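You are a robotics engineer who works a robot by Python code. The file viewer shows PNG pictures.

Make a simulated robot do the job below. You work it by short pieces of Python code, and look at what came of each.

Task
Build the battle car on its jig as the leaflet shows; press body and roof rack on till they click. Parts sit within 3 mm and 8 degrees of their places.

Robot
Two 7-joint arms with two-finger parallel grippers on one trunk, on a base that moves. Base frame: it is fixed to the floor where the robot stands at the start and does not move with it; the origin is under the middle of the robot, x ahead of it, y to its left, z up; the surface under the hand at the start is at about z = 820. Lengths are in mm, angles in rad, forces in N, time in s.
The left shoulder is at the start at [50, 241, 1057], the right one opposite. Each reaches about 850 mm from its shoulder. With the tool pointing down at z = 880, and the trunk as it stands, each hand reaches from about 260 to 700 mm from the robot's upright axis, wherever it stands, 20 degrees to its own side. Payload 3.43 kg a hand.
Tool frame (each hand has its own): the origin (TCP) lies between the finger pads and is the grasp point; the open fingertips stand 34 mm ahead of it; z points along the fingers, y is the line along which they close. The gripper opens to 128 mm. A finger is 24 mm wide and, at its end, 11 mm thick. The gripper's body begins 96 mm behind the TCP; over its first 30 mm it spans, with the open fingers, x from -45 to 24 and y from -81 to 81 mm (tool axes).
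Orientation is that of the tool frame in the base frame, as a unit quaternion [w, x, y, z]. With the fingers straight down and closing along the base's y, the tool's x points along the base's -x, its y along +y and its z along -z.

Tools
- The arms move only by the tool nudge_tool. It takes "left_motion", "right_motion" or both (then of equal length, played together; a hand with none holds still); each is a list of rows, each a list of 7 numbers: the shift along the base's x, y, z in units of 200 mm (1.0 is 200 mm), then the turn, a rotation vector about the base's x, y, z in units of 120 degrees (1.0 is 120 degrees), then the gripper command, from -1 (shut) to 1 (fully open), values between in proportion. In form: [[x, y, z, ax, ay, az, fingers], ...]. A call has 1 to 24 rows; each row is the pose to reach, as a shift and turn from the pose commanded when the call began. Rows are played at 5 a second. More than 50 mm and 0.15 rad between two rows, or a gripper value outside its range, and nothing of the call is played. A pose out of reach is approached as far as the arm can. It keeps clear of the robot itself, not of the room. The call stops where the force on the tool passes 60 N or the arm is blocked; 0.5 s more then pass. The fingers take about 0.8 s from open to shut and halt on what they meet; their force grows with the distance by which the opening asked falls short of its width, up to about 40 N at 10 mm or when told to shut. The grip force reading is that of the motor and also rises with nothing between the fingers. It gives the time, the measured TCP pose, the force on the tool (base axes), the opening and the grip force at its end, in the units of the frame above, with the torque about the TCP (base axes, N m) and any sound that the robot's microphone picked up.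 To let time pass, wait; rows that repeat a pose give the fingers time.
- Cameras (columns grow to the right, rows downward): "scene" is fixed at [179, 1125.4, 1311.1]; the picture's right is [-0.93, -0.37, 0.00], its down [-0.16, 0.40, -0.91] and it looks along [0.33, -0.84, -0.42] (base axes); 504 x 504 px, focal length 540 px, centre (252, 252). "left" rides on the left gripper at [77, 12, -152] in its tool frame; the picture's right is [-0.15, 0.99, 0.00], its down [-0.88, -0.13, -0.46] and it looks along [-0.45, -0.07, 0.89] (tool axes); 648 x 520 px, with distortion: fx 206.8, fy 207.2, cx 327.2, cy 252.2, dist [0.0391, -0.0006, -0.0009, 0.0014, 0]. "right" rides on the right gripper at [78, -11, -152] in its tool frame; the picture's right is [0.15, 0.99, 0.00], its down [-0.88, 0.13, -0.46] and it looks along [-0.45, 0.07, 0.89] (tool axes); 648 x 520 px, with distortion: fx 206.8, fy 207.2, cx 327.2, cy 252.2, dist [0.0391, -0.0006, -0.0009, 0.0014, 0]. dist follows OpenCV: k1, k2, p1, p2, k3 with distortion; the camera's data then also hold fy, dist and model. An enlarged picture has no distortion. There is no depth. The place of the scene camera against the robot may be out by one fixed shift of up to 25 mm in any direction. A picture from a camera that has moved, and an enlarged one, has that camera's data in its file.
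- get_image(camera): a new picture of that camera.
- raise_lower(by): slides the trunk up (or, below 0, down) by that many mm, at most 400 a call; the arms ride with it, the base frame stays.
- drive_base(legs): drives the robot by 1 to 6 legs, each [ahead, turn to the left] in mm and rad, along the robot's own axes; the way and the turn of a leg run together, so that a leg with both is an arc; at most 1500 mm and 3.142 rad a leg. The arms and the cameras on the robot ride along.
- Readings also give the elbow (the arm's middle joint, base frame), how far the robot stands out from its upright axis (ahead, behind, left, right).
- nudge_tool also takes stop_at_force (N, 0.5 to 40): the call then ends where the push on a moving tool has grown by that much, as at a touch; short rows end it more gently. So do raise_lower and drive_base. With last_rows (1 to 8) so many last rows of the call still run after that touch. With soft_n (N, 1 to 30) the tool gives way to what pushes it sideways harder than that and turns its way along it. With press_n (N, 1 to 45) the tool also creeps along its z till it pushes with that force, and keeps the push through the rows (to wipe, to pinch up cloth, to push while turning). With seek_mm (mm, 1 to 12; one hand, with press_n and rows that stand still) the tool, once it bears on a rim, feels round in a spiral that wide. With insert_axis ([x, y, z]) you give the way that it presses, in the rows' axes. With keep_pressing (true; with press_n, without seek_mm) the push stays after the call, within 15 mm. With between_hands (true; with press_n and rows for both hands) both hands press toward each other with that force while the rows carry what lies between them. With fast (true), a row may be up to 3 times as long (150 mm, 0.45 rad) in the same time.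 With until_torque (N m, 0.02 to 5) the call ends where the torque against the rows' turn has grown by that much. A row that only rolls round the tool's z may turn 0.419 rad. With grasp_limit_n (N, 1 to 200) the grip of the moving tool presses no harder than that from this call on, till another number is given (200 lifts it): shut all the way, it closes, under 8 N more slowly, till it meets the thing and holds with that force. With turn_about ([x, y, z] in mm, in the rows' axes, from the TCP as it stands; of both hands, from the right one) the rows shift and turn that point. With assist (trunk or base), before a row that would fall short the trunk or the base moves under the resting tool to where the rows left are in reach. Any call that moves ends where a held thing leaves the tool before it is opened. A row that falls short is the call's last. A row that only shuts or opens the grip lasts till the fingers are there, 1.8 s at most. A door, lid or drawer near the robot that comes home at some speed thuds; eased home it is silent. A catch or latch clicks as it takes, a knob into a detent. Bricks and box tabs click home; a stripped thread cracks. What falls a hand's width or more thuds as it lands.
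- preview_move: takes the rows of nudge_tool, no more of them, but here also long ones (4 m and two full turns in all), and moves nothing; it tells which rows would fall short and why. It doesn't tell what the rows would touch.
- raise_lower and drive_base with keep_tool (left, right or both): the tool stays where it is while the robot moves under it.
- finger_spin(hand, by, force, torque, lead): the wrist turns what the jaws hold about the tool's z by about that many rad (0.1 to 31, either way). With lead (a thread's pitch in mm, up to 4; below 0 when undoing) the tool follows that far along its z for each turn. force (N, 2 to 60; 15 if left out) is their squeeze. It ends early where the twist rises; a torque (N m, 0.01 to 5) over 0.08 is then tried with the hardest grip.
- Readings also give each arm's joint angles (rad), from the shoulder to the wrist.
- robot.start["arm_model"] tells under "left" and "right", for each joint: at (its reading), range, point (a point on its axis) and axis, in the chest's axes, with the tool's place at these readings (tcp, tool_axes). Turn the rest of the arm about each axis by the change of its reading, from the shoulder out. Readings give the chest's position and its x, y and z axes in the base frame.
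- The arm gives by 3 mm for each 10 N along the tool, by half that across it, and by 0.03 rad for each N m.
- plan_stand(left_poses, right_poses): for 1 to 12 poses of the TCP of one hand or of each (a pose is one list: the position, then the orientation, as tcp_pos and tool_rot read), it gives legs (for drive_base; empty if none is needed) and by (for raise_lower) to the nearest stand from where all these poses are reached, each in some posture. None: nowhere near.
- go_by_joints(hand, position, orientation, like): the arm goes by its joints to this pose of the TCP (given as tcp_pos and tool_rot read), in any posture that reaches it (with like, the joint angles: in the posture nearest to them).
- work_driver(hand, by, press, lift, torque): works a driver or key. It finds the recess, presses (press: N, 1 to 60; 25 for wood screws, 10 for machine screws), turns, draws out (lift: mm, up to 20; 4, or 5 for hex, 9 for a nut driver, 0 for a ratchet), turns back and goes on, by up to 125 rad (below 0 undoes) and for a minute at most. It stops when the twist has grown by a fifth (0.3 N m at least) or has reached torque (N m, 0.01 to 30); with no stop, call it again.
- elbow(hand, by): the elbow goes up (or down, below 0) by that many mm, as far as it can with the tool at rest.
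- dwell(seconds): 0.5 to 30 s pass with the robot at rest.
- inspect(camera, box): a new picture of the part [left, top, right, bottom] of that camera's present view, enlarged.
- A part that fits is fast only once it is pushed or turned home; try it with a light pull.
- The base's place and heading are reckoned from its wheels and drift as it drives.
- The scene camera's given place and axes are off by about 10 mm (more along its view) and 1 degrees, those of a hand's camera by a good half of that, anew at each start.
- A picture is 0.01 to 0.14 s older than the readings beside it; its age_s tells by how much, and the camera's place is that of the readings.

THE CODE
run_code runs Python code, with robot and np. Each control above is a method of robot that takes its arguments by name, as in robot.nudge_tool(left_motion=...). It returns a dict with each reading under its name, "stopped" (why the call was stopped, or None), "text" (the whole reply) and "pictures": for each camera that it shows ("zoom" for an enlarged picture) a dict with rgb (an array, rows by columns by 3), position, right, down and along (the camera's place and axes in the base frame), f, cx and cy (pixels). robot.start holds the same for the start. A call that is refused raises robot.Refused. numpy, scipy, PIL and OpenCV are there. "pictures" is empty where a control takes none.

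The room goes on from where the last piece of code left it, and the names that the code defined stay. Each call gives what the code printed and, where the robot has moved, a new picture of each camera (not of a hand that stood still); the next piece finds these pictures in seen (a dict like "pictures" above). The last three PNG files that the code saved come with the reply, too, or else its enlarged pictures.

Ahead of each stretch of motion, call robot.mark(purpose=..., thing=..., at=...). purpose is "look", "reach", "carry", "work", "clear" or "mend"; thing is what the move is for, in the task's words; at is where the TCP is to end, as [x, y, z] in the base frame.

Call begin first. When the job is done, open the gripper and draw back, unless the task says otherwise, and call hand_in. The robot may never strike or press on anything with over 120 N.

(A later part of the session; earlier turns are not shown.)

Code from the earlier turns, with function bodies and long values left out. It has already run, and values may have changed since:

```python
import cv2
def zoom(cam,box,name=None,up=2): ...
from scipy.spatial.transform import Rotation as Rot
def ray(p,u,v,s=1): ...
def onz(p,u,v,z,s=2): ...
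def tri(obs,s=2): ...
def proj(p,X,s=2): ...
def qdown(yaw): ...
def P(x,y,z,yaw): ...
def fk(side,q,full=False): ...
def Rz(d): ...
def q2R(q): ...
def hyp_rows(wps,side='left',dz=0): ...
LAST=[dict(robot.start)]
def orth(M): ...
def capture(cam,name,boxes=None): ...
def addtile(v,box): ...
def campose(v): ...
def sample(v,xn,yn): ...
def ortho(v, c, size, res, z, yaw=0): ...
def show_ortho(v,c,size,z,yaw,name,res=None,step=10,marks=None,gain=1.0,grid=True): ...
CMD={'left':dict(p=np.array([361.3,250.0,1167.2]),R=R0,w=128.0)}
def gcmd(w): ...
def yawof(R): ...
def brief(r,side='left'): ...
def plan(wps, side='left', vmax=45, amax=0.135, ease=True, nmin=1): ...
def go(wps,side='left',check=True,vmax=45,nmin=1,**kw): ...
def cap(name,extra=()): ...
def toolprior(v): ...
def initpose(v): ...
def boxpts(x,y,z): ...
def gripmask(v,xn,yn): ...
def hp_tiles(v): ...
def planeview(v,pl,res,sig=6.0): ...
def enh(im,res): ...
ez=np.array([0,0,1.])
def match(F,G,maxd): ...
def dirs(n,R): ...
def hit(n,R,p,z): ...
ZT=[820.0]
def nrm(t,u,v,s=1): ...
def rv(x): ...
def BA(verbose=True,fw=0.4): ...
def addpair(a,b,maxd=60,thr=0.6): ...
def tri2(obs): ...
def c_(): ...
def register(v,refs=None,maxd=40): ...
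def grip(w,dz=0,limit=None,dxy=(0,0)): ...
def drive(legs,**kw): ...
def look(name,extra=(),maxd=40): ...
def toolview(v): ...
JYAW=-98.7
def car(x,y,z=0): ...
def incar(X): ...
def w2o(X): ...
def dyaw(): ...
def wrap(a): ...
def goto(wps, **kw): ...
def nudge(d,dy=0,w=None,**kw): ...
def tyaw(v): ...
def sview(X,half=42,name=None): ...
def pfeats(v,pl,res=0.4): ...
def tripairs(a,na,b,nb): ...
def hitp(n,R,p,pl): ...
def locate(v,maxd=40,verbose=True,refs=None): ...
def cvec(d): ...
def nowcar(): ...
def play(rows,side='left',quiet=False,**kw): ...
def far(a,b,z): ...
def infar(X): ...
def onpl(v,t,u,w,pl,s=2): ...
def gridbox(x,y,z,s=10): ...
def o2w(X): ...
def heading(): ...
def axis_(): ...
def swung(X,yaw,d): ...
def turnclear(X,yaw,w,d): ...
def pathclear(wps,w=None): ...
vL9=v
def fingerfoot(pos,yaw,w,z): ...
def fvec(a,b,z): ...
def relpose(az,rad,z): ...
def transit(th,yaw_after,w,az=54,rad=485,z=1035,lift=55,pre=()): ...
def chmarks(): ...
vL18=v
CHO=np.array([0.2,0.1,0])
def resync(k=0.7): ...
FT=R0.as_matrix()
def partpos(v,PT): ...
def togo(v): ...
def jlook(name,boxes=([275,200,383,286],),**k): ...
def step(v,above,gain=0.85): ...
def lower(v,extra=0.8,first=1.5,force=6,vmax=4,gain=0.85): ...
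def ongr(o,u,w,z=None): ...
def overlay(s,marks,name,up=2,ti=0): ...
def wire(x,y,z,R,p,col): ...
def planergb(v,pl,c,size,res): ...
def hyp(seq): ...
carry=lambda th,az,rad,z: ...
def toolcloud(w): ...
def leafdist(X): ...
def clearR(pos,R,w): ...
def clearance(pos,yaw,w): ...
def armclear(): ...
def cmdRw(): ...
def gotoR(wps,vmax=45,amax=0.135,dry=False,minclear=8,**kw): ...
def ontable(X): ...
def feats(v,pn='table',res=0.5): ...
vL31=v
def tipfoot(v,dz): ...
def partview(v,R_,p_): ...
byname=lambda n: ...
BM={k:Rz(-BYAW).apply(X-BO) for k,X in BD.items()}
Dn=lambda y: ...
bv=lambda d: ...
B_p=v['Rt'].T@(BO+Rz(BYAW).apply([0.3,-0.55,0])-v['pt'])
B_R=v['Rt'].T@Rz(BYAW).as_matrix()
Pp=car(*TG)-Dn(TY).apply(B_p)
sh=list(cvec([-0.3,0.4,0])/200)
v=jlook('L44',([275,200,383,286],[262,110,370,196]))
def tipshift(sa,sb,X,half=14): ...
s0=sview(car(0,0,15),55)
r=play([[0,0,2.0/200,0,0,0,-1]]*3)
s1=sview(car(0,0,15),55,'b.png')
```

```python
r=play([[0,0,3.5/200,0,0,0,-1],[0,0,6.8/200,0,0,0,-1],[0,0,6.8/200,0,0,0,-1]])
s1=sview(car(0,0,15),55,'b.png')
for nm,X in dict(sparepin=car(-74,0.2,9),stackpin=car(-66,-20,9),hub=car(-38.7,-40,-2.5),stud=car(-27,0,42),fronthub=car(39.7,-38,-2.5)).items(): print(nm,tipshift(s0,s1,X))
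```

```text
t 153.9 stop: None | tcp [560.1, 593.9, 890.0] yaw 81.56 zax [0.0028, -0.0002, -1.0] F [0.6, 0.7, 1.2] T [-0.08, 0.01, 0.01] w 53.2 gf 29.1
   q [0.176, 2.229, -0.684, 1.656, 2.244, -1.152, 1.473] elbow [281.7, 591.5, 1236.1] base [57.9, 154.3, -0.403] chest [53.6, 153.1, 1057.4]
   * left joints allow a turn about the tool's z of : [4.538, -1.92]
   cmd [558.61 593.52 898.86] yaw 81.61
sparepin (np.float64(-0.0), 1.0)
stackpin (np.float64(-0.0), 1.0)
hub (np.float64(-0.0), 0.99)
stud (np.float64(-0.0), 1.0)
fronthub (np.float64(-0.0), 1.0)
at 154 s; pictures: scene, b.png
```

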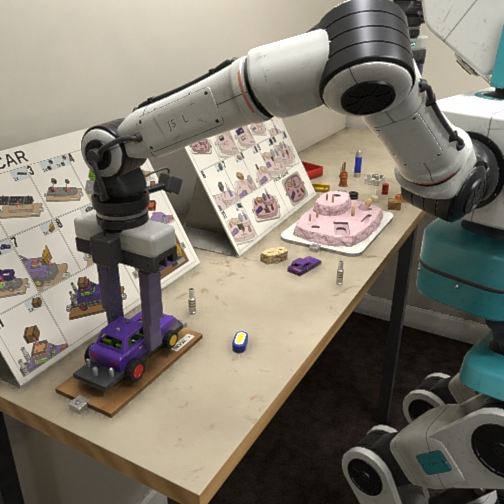

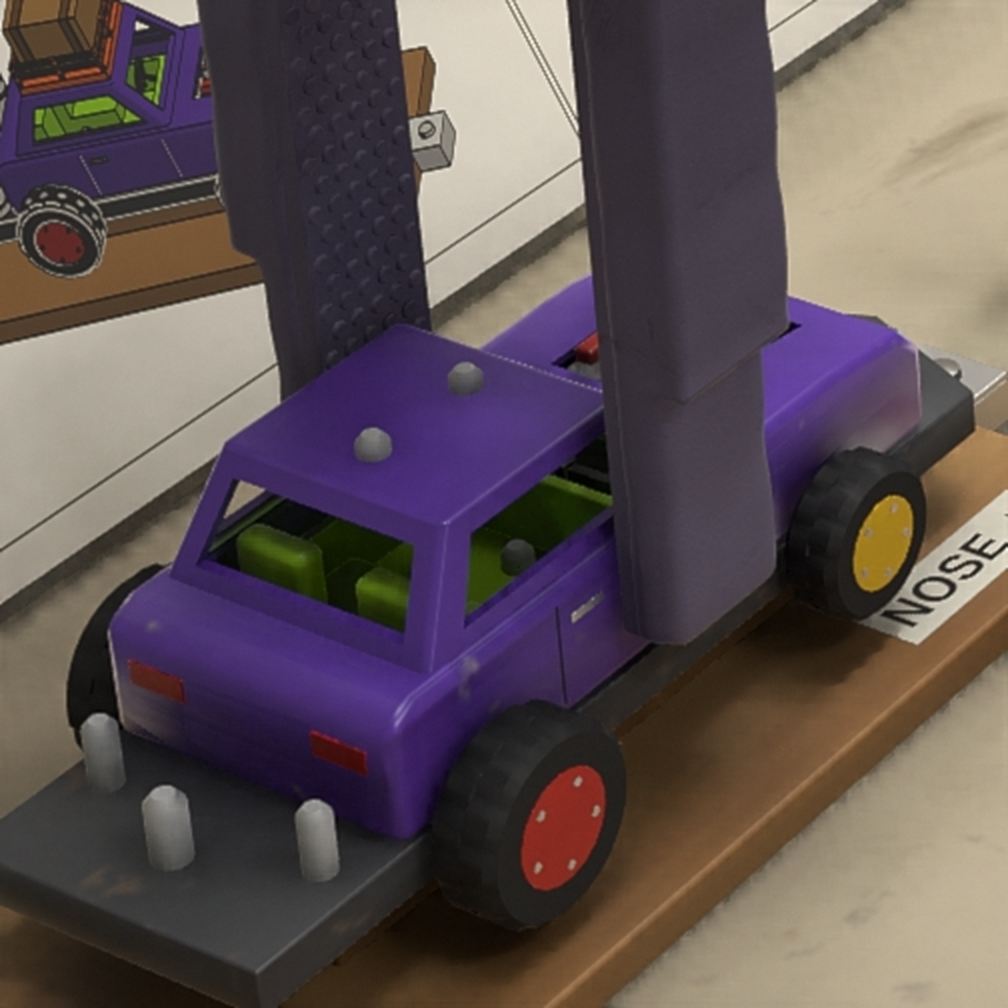

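```python
CMD['left']['p'][2]=889.3
r=play([[0,0,2.6/200,0,0,0,-1]]*2)
s1=sview(car(0,0,15),55,'b.png')
for nm,X in dict(sparepin=car(-74,0.2,9),stackpin=car(-66,-20,9),hub=car(-38.7,-40,-2.5),stud=car(-27,0,42),fronthub=car(39.7,-38,-2.5)).items(): print(nm,tipshift(s0,s1,X))
```

```text
t 154.5 stop: None | tcp [559.4, 592.5, 890.6] yaw 81.56 zax [0.0015, 0.0013, -1.0] F [0.0, 1.0, -2.7] T [0.04, 0.03, -0.03] w 53.2 gf 29.3
   q [0.176, 2.232, -0.681, 1.66, 2.241, -1.152, 1.478] elbow [281.3, 593.1, 1239.8] base [57.9, 154.3, -0.403] chest [53.7, 153.3, 1057.5]
   * left joints allow a turn about the tool's z of : [4.538, -1.92]
   cmd [558.61 593.52 891.9 ] yaw 81.61
sparepin (np.float64(0.77), 1.0)
stackpin (np.float64(0.68), 1.0)
hub (np.float64(0.78), 0.98)
stud (np.float64(0.68), 0.99)
fronthub (np.float64(0.46), 0.99)
at 154 s; pictures: scene, b.png
```

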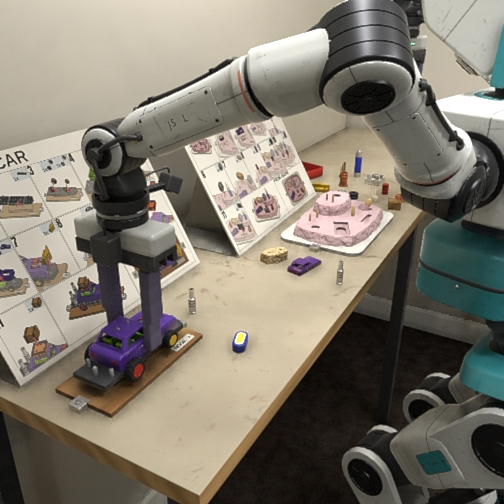

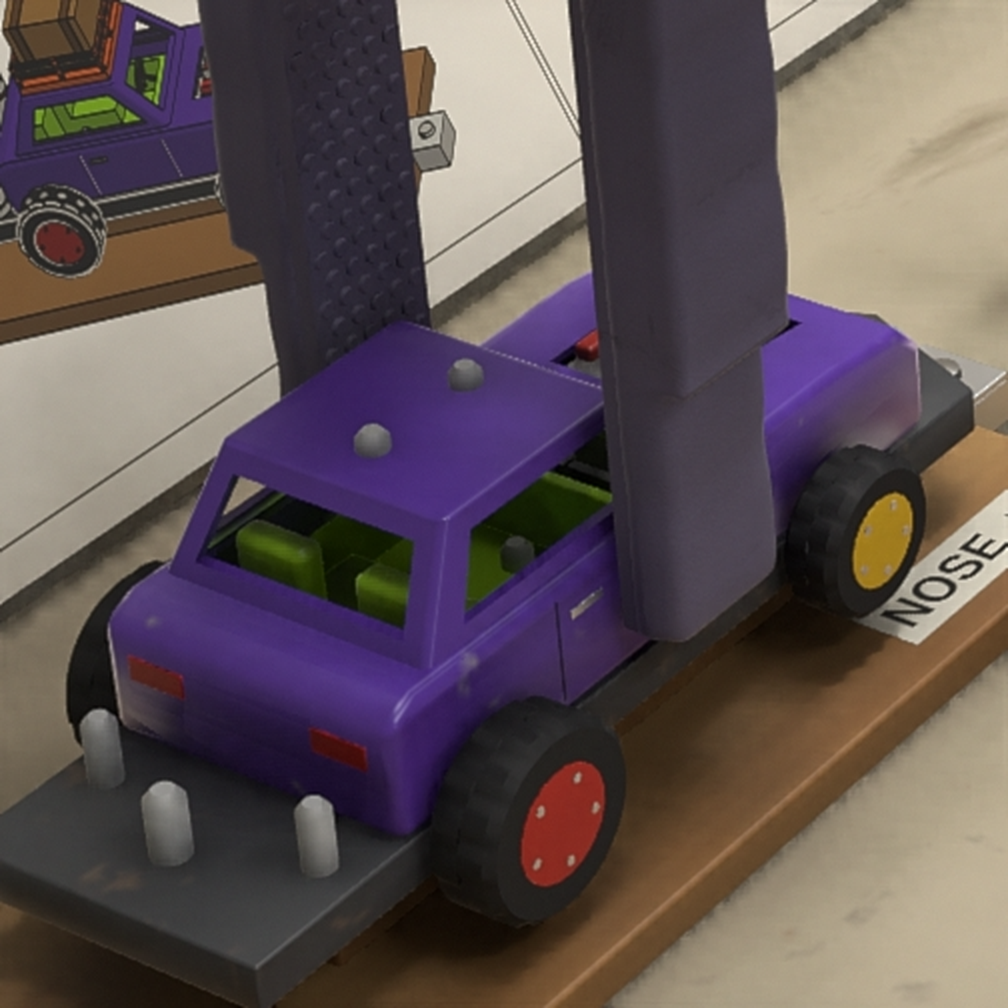

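```python
h1=far(-62.5,106.9,0);h2=far(-54.5,77.9,0); RO=(h1+h2)/2; RY=-99+15.3
oa=show_ortho(vL18,RO,(80,60),ZT[0]+10.5,RY,'a.png',res=0.08,gain=1.3)
ob=show_ortho(vL9,RO,(80,60),ZT[0]+10.5,RY,'b.png',res=0.08,gain=1.5)
oc=show_ortho(vL31,RO,(80,60),ZT[0]+10.5,RY,'c.png',res=0.08,gain=1.5)
```

```text
at 154 s; pictures: a.png, b.png, c.png
```

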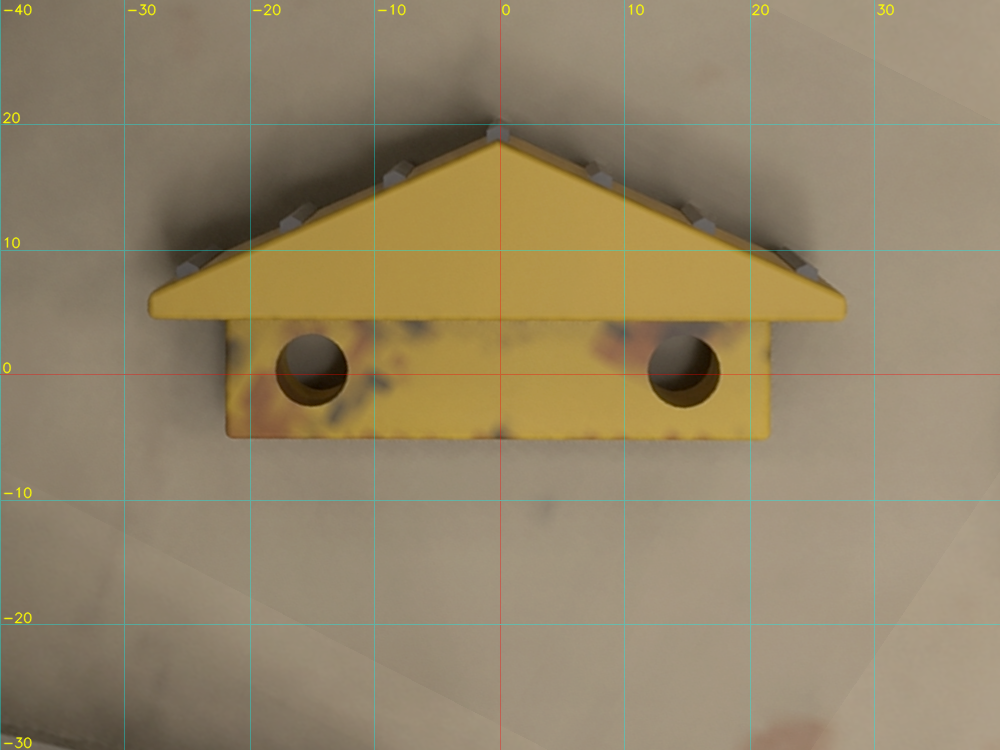

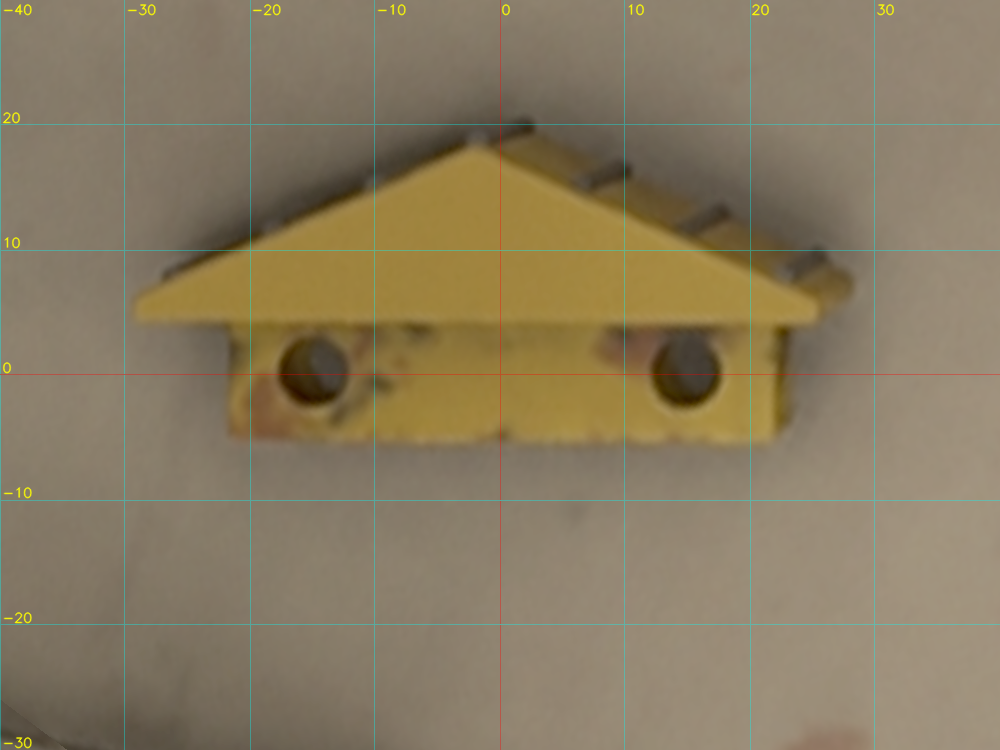

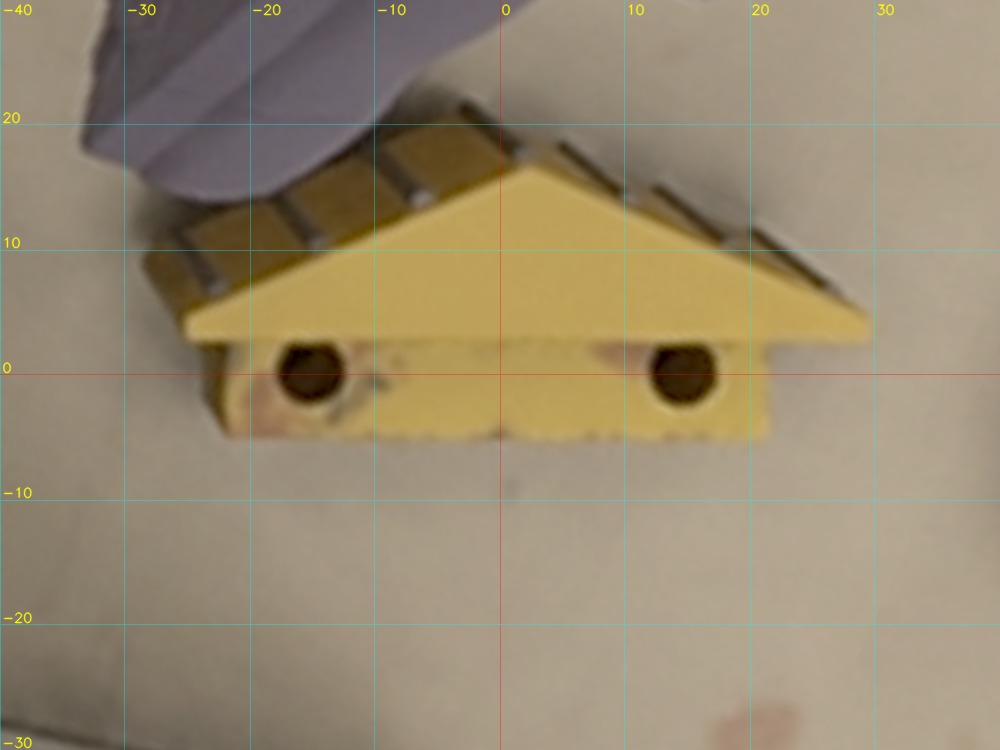

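```python
RY-=0.15; RO=RO+Rz(RY).apply([0.25,0.2,0]); RO[2]=ZT[0]
RG=Rot.from_rotvec(np.radians(10)*Rz(RY).apply([0,1,0]))*Dn(RY); tip=RO+Rz(RY).apply([8,0,4.5]); GR=tip-35.6*RG.apply([0,0,1]); print(infar(GR),clearR(GR,RG,64),clearR(GR+60*ez,RG,64))
r=play([[0,0,-2.6/200,0,0,0,-1]]*2)
robot.mark(purpose='clear',thing='body',at=[float(a) for a in car(4,0,100)])
r=grip(68); HELD=[]
robot.mark(purpose='reach',thing='yellow ram',at=[float(a) for a in GR])
r=transit(-78,RY+15,64,az=42,rad=500,z=1035,lift=55)
v=look('L45',[],40); print(infar(v['pt']),tyaw(v),axis_(),heading(),armclear()); resync()
sview(car(0,0,15),55,'b.png');
```

```text
[-44.62  96.36 858.88] (np.float64(23.495506448536133), np.float64(137.75034307649256)) (np.float64(23.495506448536133), np.float64(137.75034307649256))
t 155.0 stop: None | tcp [560.8, 593.7, 890.6] yaw 81.40 zax [0.0028, -0.0002, -1.0] F [1.0, 0.3, 1.3] T [-0.02, 0.07, -0.02] w 53.2 gf 29.3
   q [0.176, 2.227, -0.682, 1.656, 2.241, -1.152, 1.475] elbow [278.3, 594.2, 1236.7] base [57.9, 154.3, -0.403] chest [53.5, 153.1, 1057.7]
   * left joints allow a turn about the tool's z of : [4.538, -1.92]
   cmd [558.61 593.52 889.3 ] yaw 81.61
t 155.8 stop: None | tcp [559.8, 593.2, 889.2] yaw 81.40 zax [0.0013, -0.0015, -1.0] F [-0.1, 0.0, 0.0] T [0.0, -0.04, 0.03] w 68.2 gf 0.0
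   q [0.176, 2.225, -0.682, 1.656, 2.241, -1.152, 1.475] elbow [276.6, 593.1, 1235.5] base [57.9, 154.3, -0.403] chest [53.6, 153.1, 1057.6]
   * left_mean force : [-0.08, 0.53, 1.39]
   * right_mean force : [0.05, -0.14, 0.36]
   * left joints allow a turn about the tool's z of : [4.538, -1.92]
   cmd [558.61 593.52 889.3 ] yaw 81.61
clear 57.03640411473766 42.37283723265005
t 159.4 stop: None | tcp [528.8, 313.6, 1035.7] yaw -14.25 zax [-0.0047, -0.0055, -1.0] F [0.3, 0.7, 0.6] T [-0.07, 0.02, -0.03] w 65.4 gf 0.0
   q [-0.143, 2.313, 0.408, 1.855, 2.335, -1.536, 0.641] elbow [329.4, 539.6, 1267.8] base [57.9, 154.3, -0.403] chest [54.7, 152.4, 1058.0]
   * left joints allow a turn about the tool's z of : [3.84, -2.443]
   cmd [ 527.02  313.95 1035.  ] yaw -14.08
t 162.3 stop: None | tcp [465.2, -134.9, 1035.4] yaw -68.08 zax [-0.0033, 0.0022, -1.0] F [0.3, 0.5, -0.4] T [0.03, 0.01, -0.02] w 65.4 gf 0.0
   q [-0.145, 2.316, 0.41, 1.854, 2.334, -1.536, 0.641] elbow [527.3, 161.7, 1267.3] base [54.2, 149.7, -1.346] chest [54.8, 152.2, 1058.0]
   cmd by odometry [ 463.84 -133.94 1035.  ] -67.94084603154995 heading -77.09084603154993
L45 n 166 0 med 0.22 corr [  0.84  -0.8  -14.91  -4.62  -2.35  -0.24] sd [0.76 0.94 0.32 0.23 0.18 0.25] 
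   TOOL [ 457.24 -135.63 1035.69] yaw -68.82 zax [-0.0016, 0.0035, -1.0] drift yaw -0.81 world-odo [-7.36 -1.04 -0.24]
[-136.73   36.3  1035.69] -68.82439944493946 [ 51.52 156.92   0.  ] -77.89904366639855 ('elbow', array([-438.94,   56.13, 1267.3 ]), 'axis dist forearm 246 elbow 246')
at 162 s; pictures: scene, right, left, b.png
```

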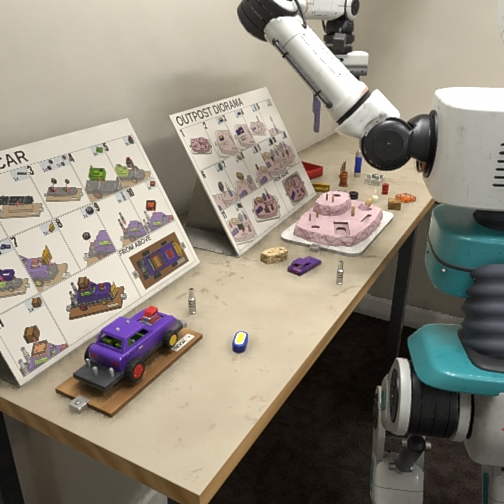

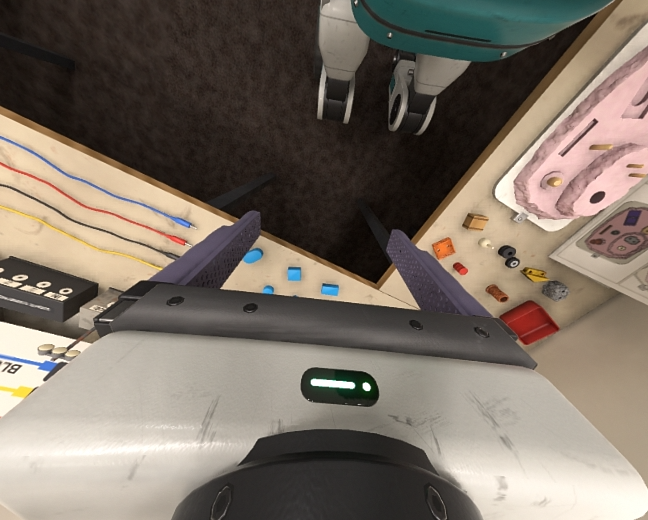

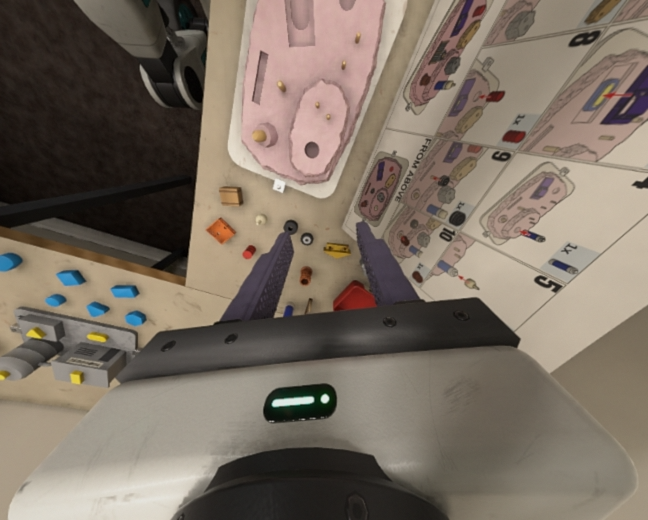

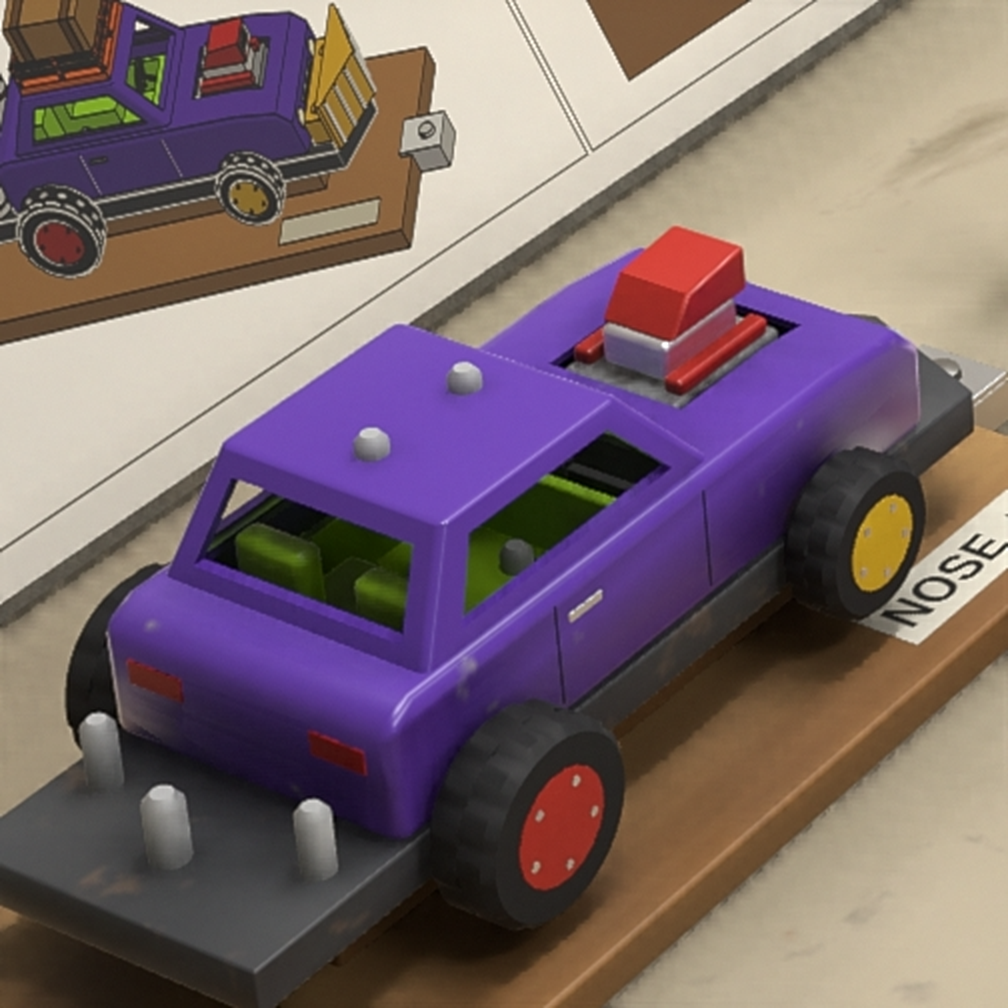

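```python
import inspect as _i
robot.mark(purpose='reach',thing='yellow ram',at=[float(a) for a in w2o(GR)])
r=gotoR([(GR+70*ez,RG,66),(GR+25*ez,RG,66)])
v=look('L46',[[275,200,383,286],[255,180,405,300]],8)
ramw=lambda x,y,z:RO+Rz(RY).apply([x,y,z])
mk=[(ramw(0,s*15,10.5),(255,0,0)) for s in (1,-1)]+[(ramw(6,s*26.7,19),(255,0,0)) for s in (1,-1)]+tipfoot(v,-25)
o=show_ortho(v,RO,(110,90),ZT[0]+10.5,RY,'a.png',marks=mk,grid=False)
print(v['pt']-GR)
```

```text
6 rows, clear (leaflet, wall) [ 14.39 137.75] every row is in reach
t 163.9 stop: None | tcp [509.7, -235.4, 886.2] yaw -83.30 zax [-0.0242, 0.1736, -0.9845] F [-0.7, -0.8, 0.4] T [0.01, -0.01, 0.01] w 65.4 gf 0.1
   q [-0.88, 2.407, 0.63, 1.426, 2.196, -1.436, 0.241] elbow [538.6, 12.3, 1198.1] base [54.2, 149.7, -1.346] chest [54.7, 152.2, 1057.9]
   * left joints allow a turn about the tool's z of : [3.316, -2.793]
   cmd [ 510.93 -234.32  883.88] yaw -83.04
L46 n 145 0 med 0.22 corr [ 0.09 -0.13  1.03  0.51  0.32 -0.44] sd [1.17 0.95 0.69 0.11 0.12 0.22] 
   TOOL [ 500.82 -236.09  886.09] yaw -83.98 zax [-0.022, 0.1736, -0.9846] drift yaw -0.75 world-odo [-8.27 -1.34 -0.44]
[-1.34 -0.09 27.22]
at 164 s; pictures: scene, left, a.png
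```

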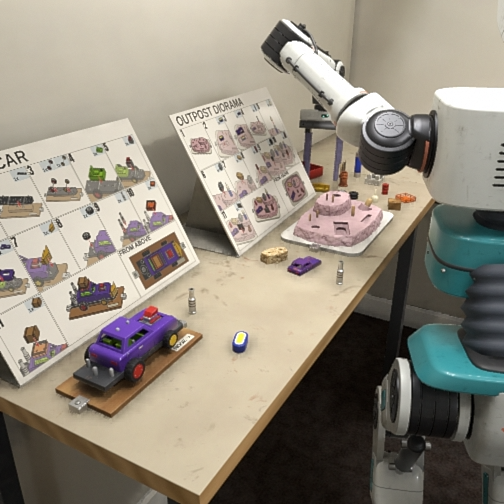

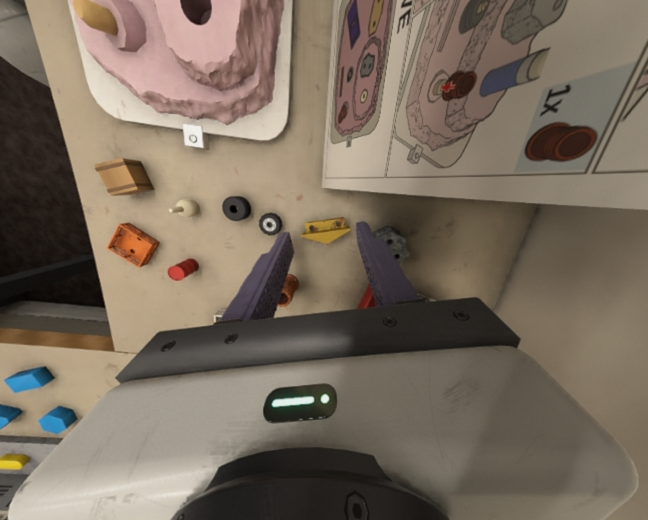

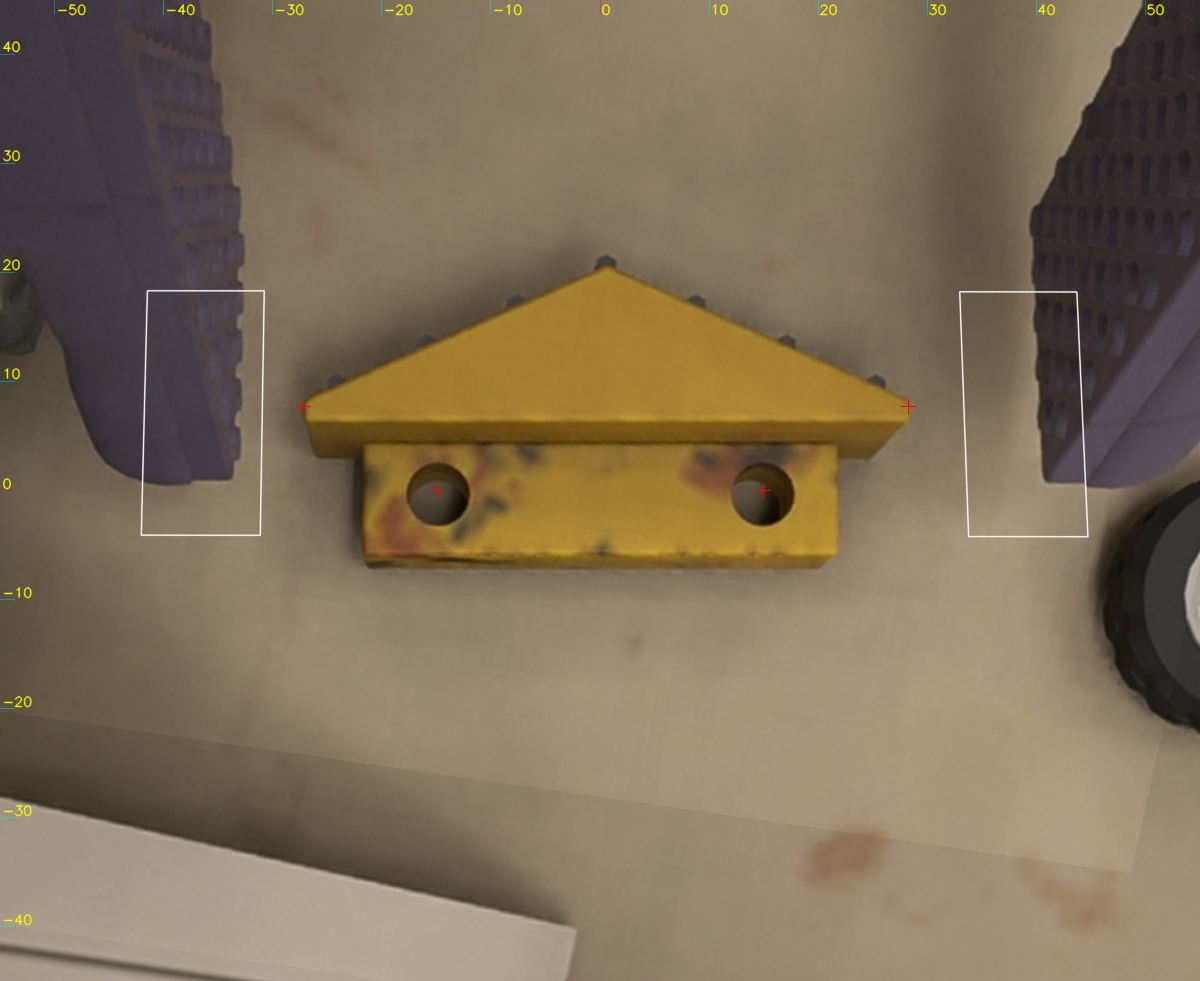

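```python
def wvec(d): return w2o(o2w(c_())+np.array(d,float))-c_()
d=GR-v['pt']
r=go([(c_()+wvec([d[0]*0.8,d[1]*0.8,-8]),0,64),(c_()+wvec([d[0]*0.8,d[1]*0.8,d[2]+1.0]),0,62)],vmax=10,stop_at_force=6)
v=look('L47',[[275,200,383,286]],8)
mk=[(ramw(0,s*15,10.5),(255,0,0)) for s in (1,-1)]+[(ramw(6,s*26.7,19),(255,0,0)) for s in (1,-1)]+tipfoot(v,0)
o=show_ortho(v,RO,(110,70),ZT[0]+10.5,RY,'a.png',marks=mk,grid=False)
print(v['pt']-GR)
```

```text
t 165.4 stop: None | tcp [513.1, -235.4, 858.7] yaw -83.30 zax [-0.0242, 0.1736, -0.9845] F [0.1, 0.5, 1.0] T [-0.01, 0.01, 0.0] w 62.2 gf 0.0
   q [-0.923, 2.398, 0.618, 1.44, 2.175, -1.381, 0.244] elbow [541.5, 8.4, 1184.9] base [54.2, 149.7, -1.346] chest [54.8, 152.2, 1057.9]
   * left joints allow a turn about the tool's z of : [3.316, -2.793]
   cmd [ 512.01 -234.24  857.66] yaw -83.04
L47 n 118 0 med 0.25 corr [ 0.31  0.01 -1.01 -0.58  0.66  0.38] sd [1.2  1.1  0.9  0.13 0.12 0.24] 
   TOOL [ 503.26 -235.27  859.42] yaw -84.01 zax [-0.022, 0.1739, -0.9845] drift yaw -0.81 world-odo [-8.85 -0.71  0.38]
[1.1  0.74 0.54]
at 165 s; pictures: scene, left, a.png
```

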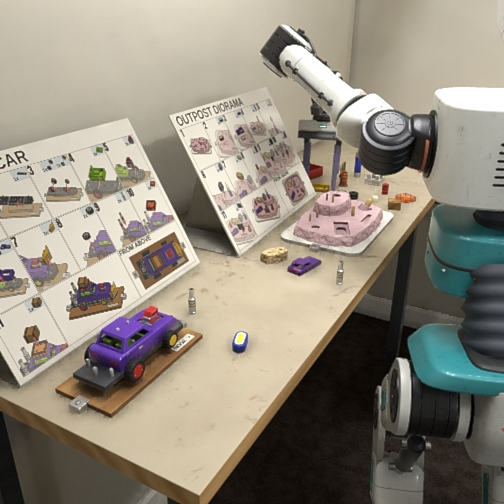

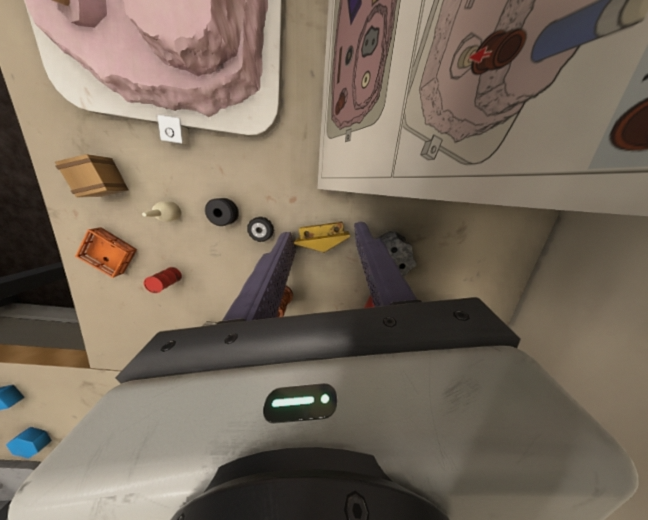

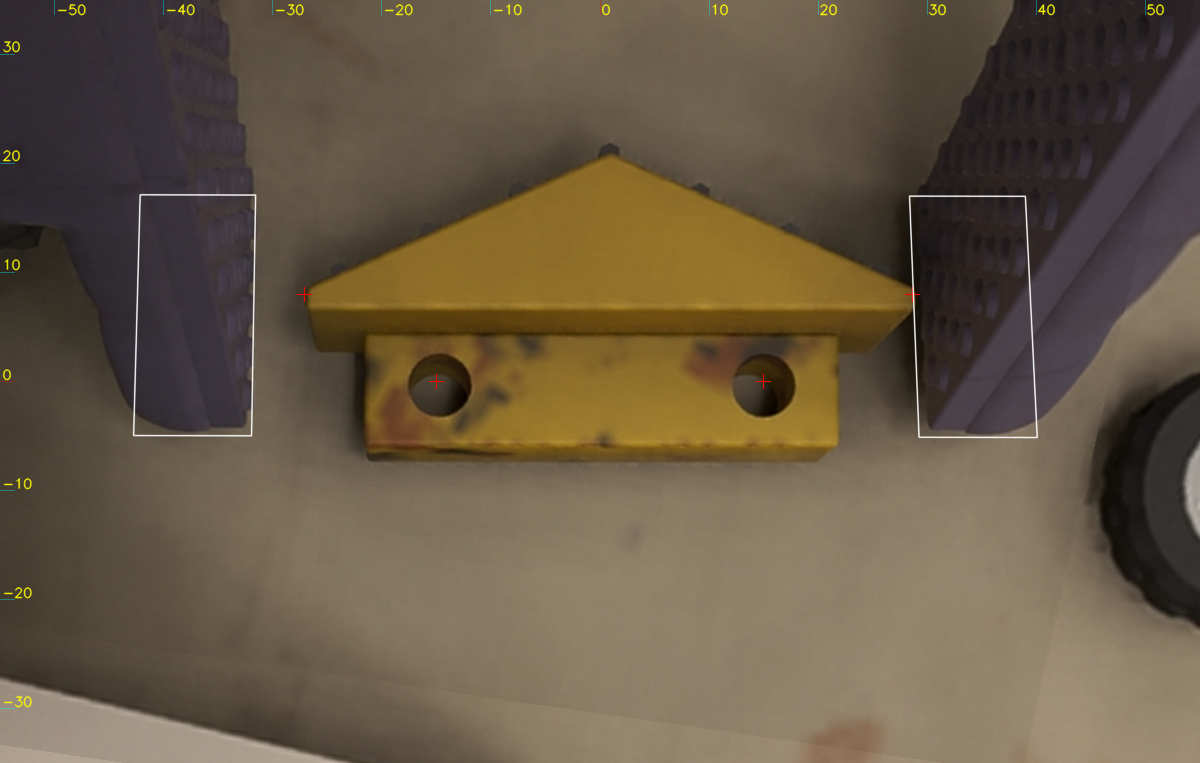

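```python
r=grip(0,0,15)
v=look('L48',[[275,200,383,286]],8)
mk=[(ramw(0,s*15,10.5),(255,0,0)) for s in (1,-1)]+[(ramw(6,s*26.7,19),(255,0,0)) for s in (1,-1)]+tipfoot(v,0)
o=show_ortho(v,RO,(80,56),ZT[0]+10.5,RY,'a.png',marks=mk,grid=False)
print(v['pt']-GR)
```

```text
t 166.9 stop: None | tcp [512.9, -235.4, 858.6] yaw -83.30 zax [-0.0242, 0.1736, -0.9845] F [0.3, -0.2, 1.4] T [-0.02, 0.03, 0.01] w 53.6 gf 11.6
   q [-0.923, 2.398, 0.618, 1.442, 2.175, -1.381, 0.246] elbow [541.5, 8.4, 1184.9] base [54.2, 149.7, -1.346] chest [54.7, 152.2, 1057.9]
   * left_mean force : [0.27, -0.3, 0.17]
   * right_mean force : [0.04, 0.09, 0.1]
   * left joints allow a turn about the tool's z of : [3.316, -2.793]
   cmd [ 512.01 -234.24  857.66] yaw -83.04
L48 n 130 0 med 0.21 corr [ 0.29 -0.31  0.17 -0.06 -0.08  0.39] sd [1.18 1.01 0.78 0.11 0.11 0.22] 
   TOOL [ 502.96 -235.32  859.32] yaw -83.99 zax [-0.0216, 0.1741, -0.9845] drift yaw -0.80 world-odo [-8.92 -0.79  0.39]
[0.8  0.68 0.44]
at 167 s; pictures: scene, left, a.png
```

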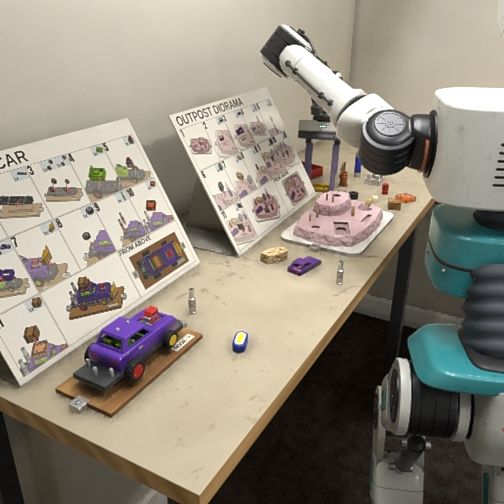

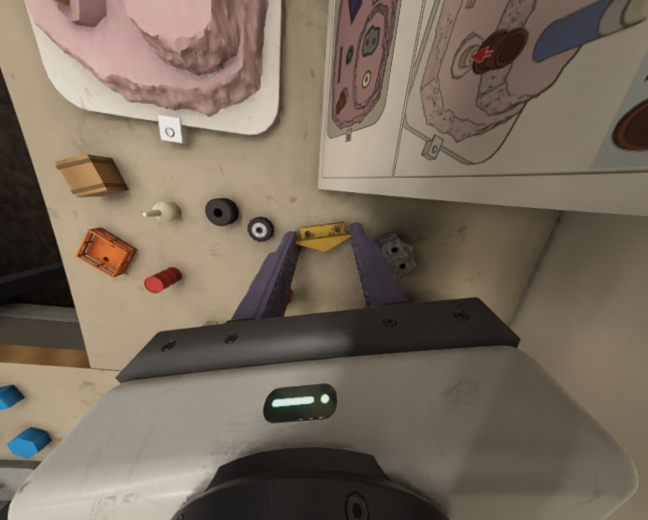

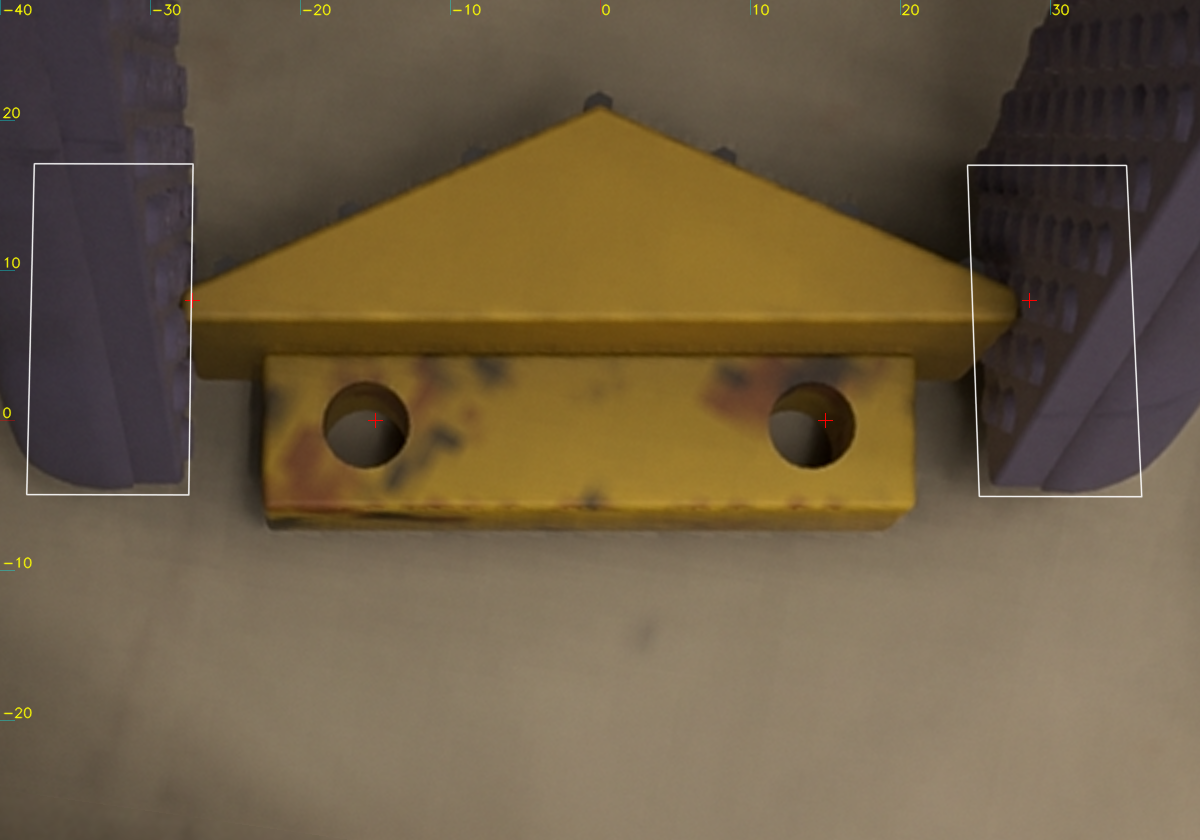

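```python
hL,hR=o['W'](366.5,425),o['W'](812.5,425.5); Xp=(hL+hR)/2; Xp[2]=ZT[0]
pyaw=np.degrees(np.arctan2(*(hL-hR)[[1,0]]))-90
PT=FT.T@(v['Rt'].T@(Xp-v['pt'])); print(Xp,pyaw,PT,np.linalg.norm(hL-hR))
vG=v
RPART=v['Rt'].T@Rz(pyaw).as_matrix(); PPART=v['Rt'].T@(Xp-v['pt'])   # part frame in tool
RT=Rz(JYAW)*Rot.from_matrix(RPART.T); TY=yawof(RT); TG=np.array([73.35,0,0])+CHO
print(TY,TG,CHO)
XT=car(*TG)-RT.apply(PPART)
print(XT,clearR(XT,RT,66))
for h in (-25,-30,-35,-40): print(h,hyp([(h,XT+100*ez,RT),(h,XT+30*ez,RT),(h,XT,RT)]))
```

```text
[ 501.26 -221.45  819.32] -83.91423290976434 [ -6.74  -0.1  -41.83] 29.73335201793134
-98.77631178339261 [73.55  0.1   0.  ] [0.2 0.1 0. ]
[544.19 512.36 889.  ] (np.float64(56.37309915492478), np.float64(223.24171729801836))
-25 every row is in reach
-30 every row is in reach
-35 every row is in reach
-40 every row is in reach
at 167 s; pictures: scene
```

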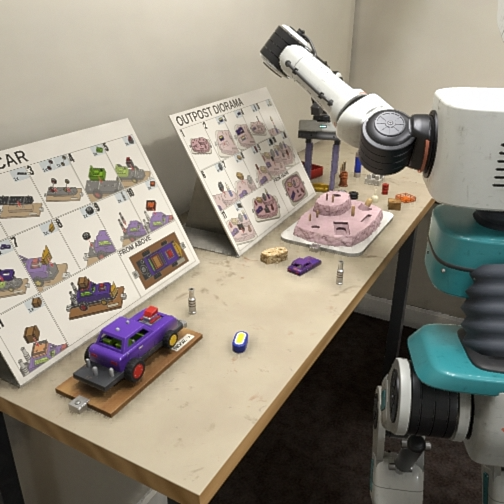

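```python
def transitR(th,Rafter,w,az=52,rad=495,z=1005,lift=55,pre=(),dry=False,vmax=45):
    d=th-heading(); p=o2w(c_()); X=relpose(az,rad,z); ww=max(w,LAST[0]['left_gripper_width']); Rb=Rz(-d)*Rafter
    wps=([(p+[0,0,lift],cmdRw(),CMD['left']['w'])] if lift else [])+list(pre)+[(X,Rb,w)]
    c2=min(min(clearR(swung(X,0,t)[0],Rz(t)*Rb,ww)) for t in np.linspace(0,d,40)); print('turn clear',c2,'carry',infar(X),'after',incar(swung(X,0,d)[0]))
    if dry: return gotoR(wps,dry=True,vmax=vmax)
    assert c2>15
    r=gotoR(wps,vmax=vmax); assert not r['stopped']
    return drive([[0,np.radians(d)]])
print(type(cmdRw()))
for az,rad in ((45,510),(52,500),(58,500)):
    _=transitR(-32,RT,0,az=az,rad=rad,z=1005,dry=True)
```

```text
<class 'scipy.spatial.transform._rotation.Rotation'>
turn clear 14.375525057548172 carry [-156.25   55.6  1005.  ] after [324.07  40.5  156.  ]
11 rows, clear (leaflet, wall) [  6.81 136.97] every row is in reach
turn clear 23.008865199500555 carry [-217.52   67.75 1005.  ] after [272.53   5.22 156.  ]
11 rows, clear (leaflet, wall) [  1.34 136.97] every row is in reach
turn clear 23.36868432765378 carry [-268.32   80.33 1005.  ] after [228.   -22.29 156.  ]
11 rows, clear (leaflet, wall) [  0.   136.97] every row is in reach
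at 167 s; pictures: scene
```

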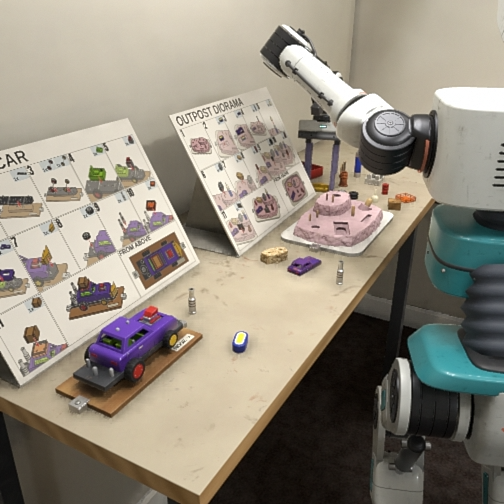

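```python
pre=[(far(-55,45,985),Rz(-18)*cmdRw(),0)]
for az,rad in ((42,490),(48,490),(54,490)):
    _=transitR(-32,RT,0,az=az,rad=rad,z=1005,lift=35,pre=pre,dry=True)
```

```text
turn clear 31.869744217446986 carry [-141.18   26.31 1005.  ] after [355.54  30.78 156.  ]
10 rows, clear (leaflet, wall) [ 23.56 136.97] every row is in reach
turn clear 31.6115944556771 carry [-188.07   47.1  1005.  ] after [307.89  11.81 156.  ]
10 rows, clear (leaflet, wall) [ 23.56 136.97] every row is in reach
turn clear 31.735721755727305 carry [-236.87   62.87 1005.  ] after [262.48 -12.03 156.  ]
10 rows, clear (leaflet, wall) [ 23.56 136.97] every row is in reach
at 167 s; pictures: scene
```

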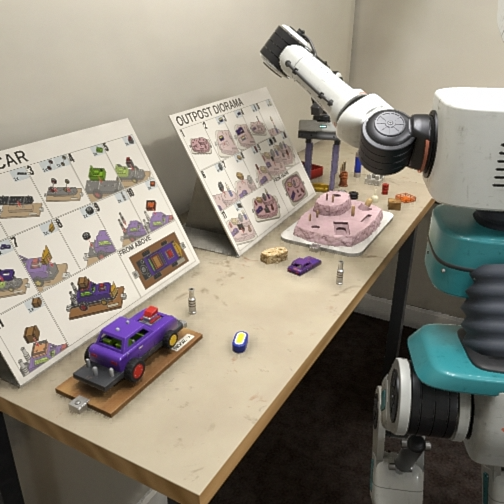

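```python
robot.mark(purpose='carry',thing='yellow ram',at=[float(a) for a in w2o(XT)])
HELD=[boxpts((-20,16),(-30,30),(15,46))]
r=transitR(-30,RT,0,az=56,rad=492,z=1005,lift=35,pre=pre)
v=look('L49',[[275,200,383,286]],40); resync()
print(incar(v['pt']))
pv=partview(v,RPART,PPART)
o=show_ortho(pv,[0,0],(80,56),10.5,0,'a.png',marks=[(np.array([0,s*14.87,10.5]),(255,0,0)) for s in (1,-1)],grid=False,res=0.1)
```

```text
turn clear 30.292296236795988 carry [-253.03   68.93 1005.  ] after [232.56 -28.86 156.  ]
10 rows, clear (leaflet, wall) [ 23.56 136.97] every row is in reach
t 169.9 stop: None | tcp [515.8, -24.8, 1003.9] yaw -146.22 zax [0.1485, 0.1074, -0.9831] F [0.3, 0.3, 0.2] T [0.03, -0.04, -0.01] w 53.6 gf 11.9
   q [0.11, 1.836, 0.401, 2.143, 1.993, -1.995, -0.557] elbow [594.3, 215.5, 1147.5] base [54.2, 149.7, -1.346] chest [54.7, 152.2, 1058.0]
   * left joints allow a turn about the tool's z of : [2.443, -3.84]
   cmd [ 513.67  -25.03 1005.  ] yaw -145.89
t 172.7 stop: None | tcp [499.9, 368.1, 1004.0] yaw -99.43 zax [0.0258, 0.1759, -0.9841] F [0.0, -0.3, -0.5] T [-0.02, 0.02, 0.0] w 53.6 gf 11.7
   q [0.122, 1.822, 0.398, 2.143, 1.988, -2.002, -0.557] elbow [376.2, 589.4, 1145.6] base [52.1, 149.9, -0.53] chest [54.8, 152.3, 1058.0]
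   cmd by odometry [ 498.25  365.41 1005.  ] -99.10822382913028 heading -30.33191204573766
L49 n 176 802 med 0.13 corr [ 0.07 -0.76 10.34 -1.11  0.84 -0.25] sd [0.66 0.72 0.29 0.16 0.12 0.09] 
   TOOL [ 497.43  369.01 1003.94] yaw -99.55 zax [0.0261, 0.1749, -0.9842] drift yaw -0.20 world-odo [-1.63  0.17 -0.25]
[236.3  -24.23 154.94]
at 173 s; pictures: scene, right, left, a.png
```

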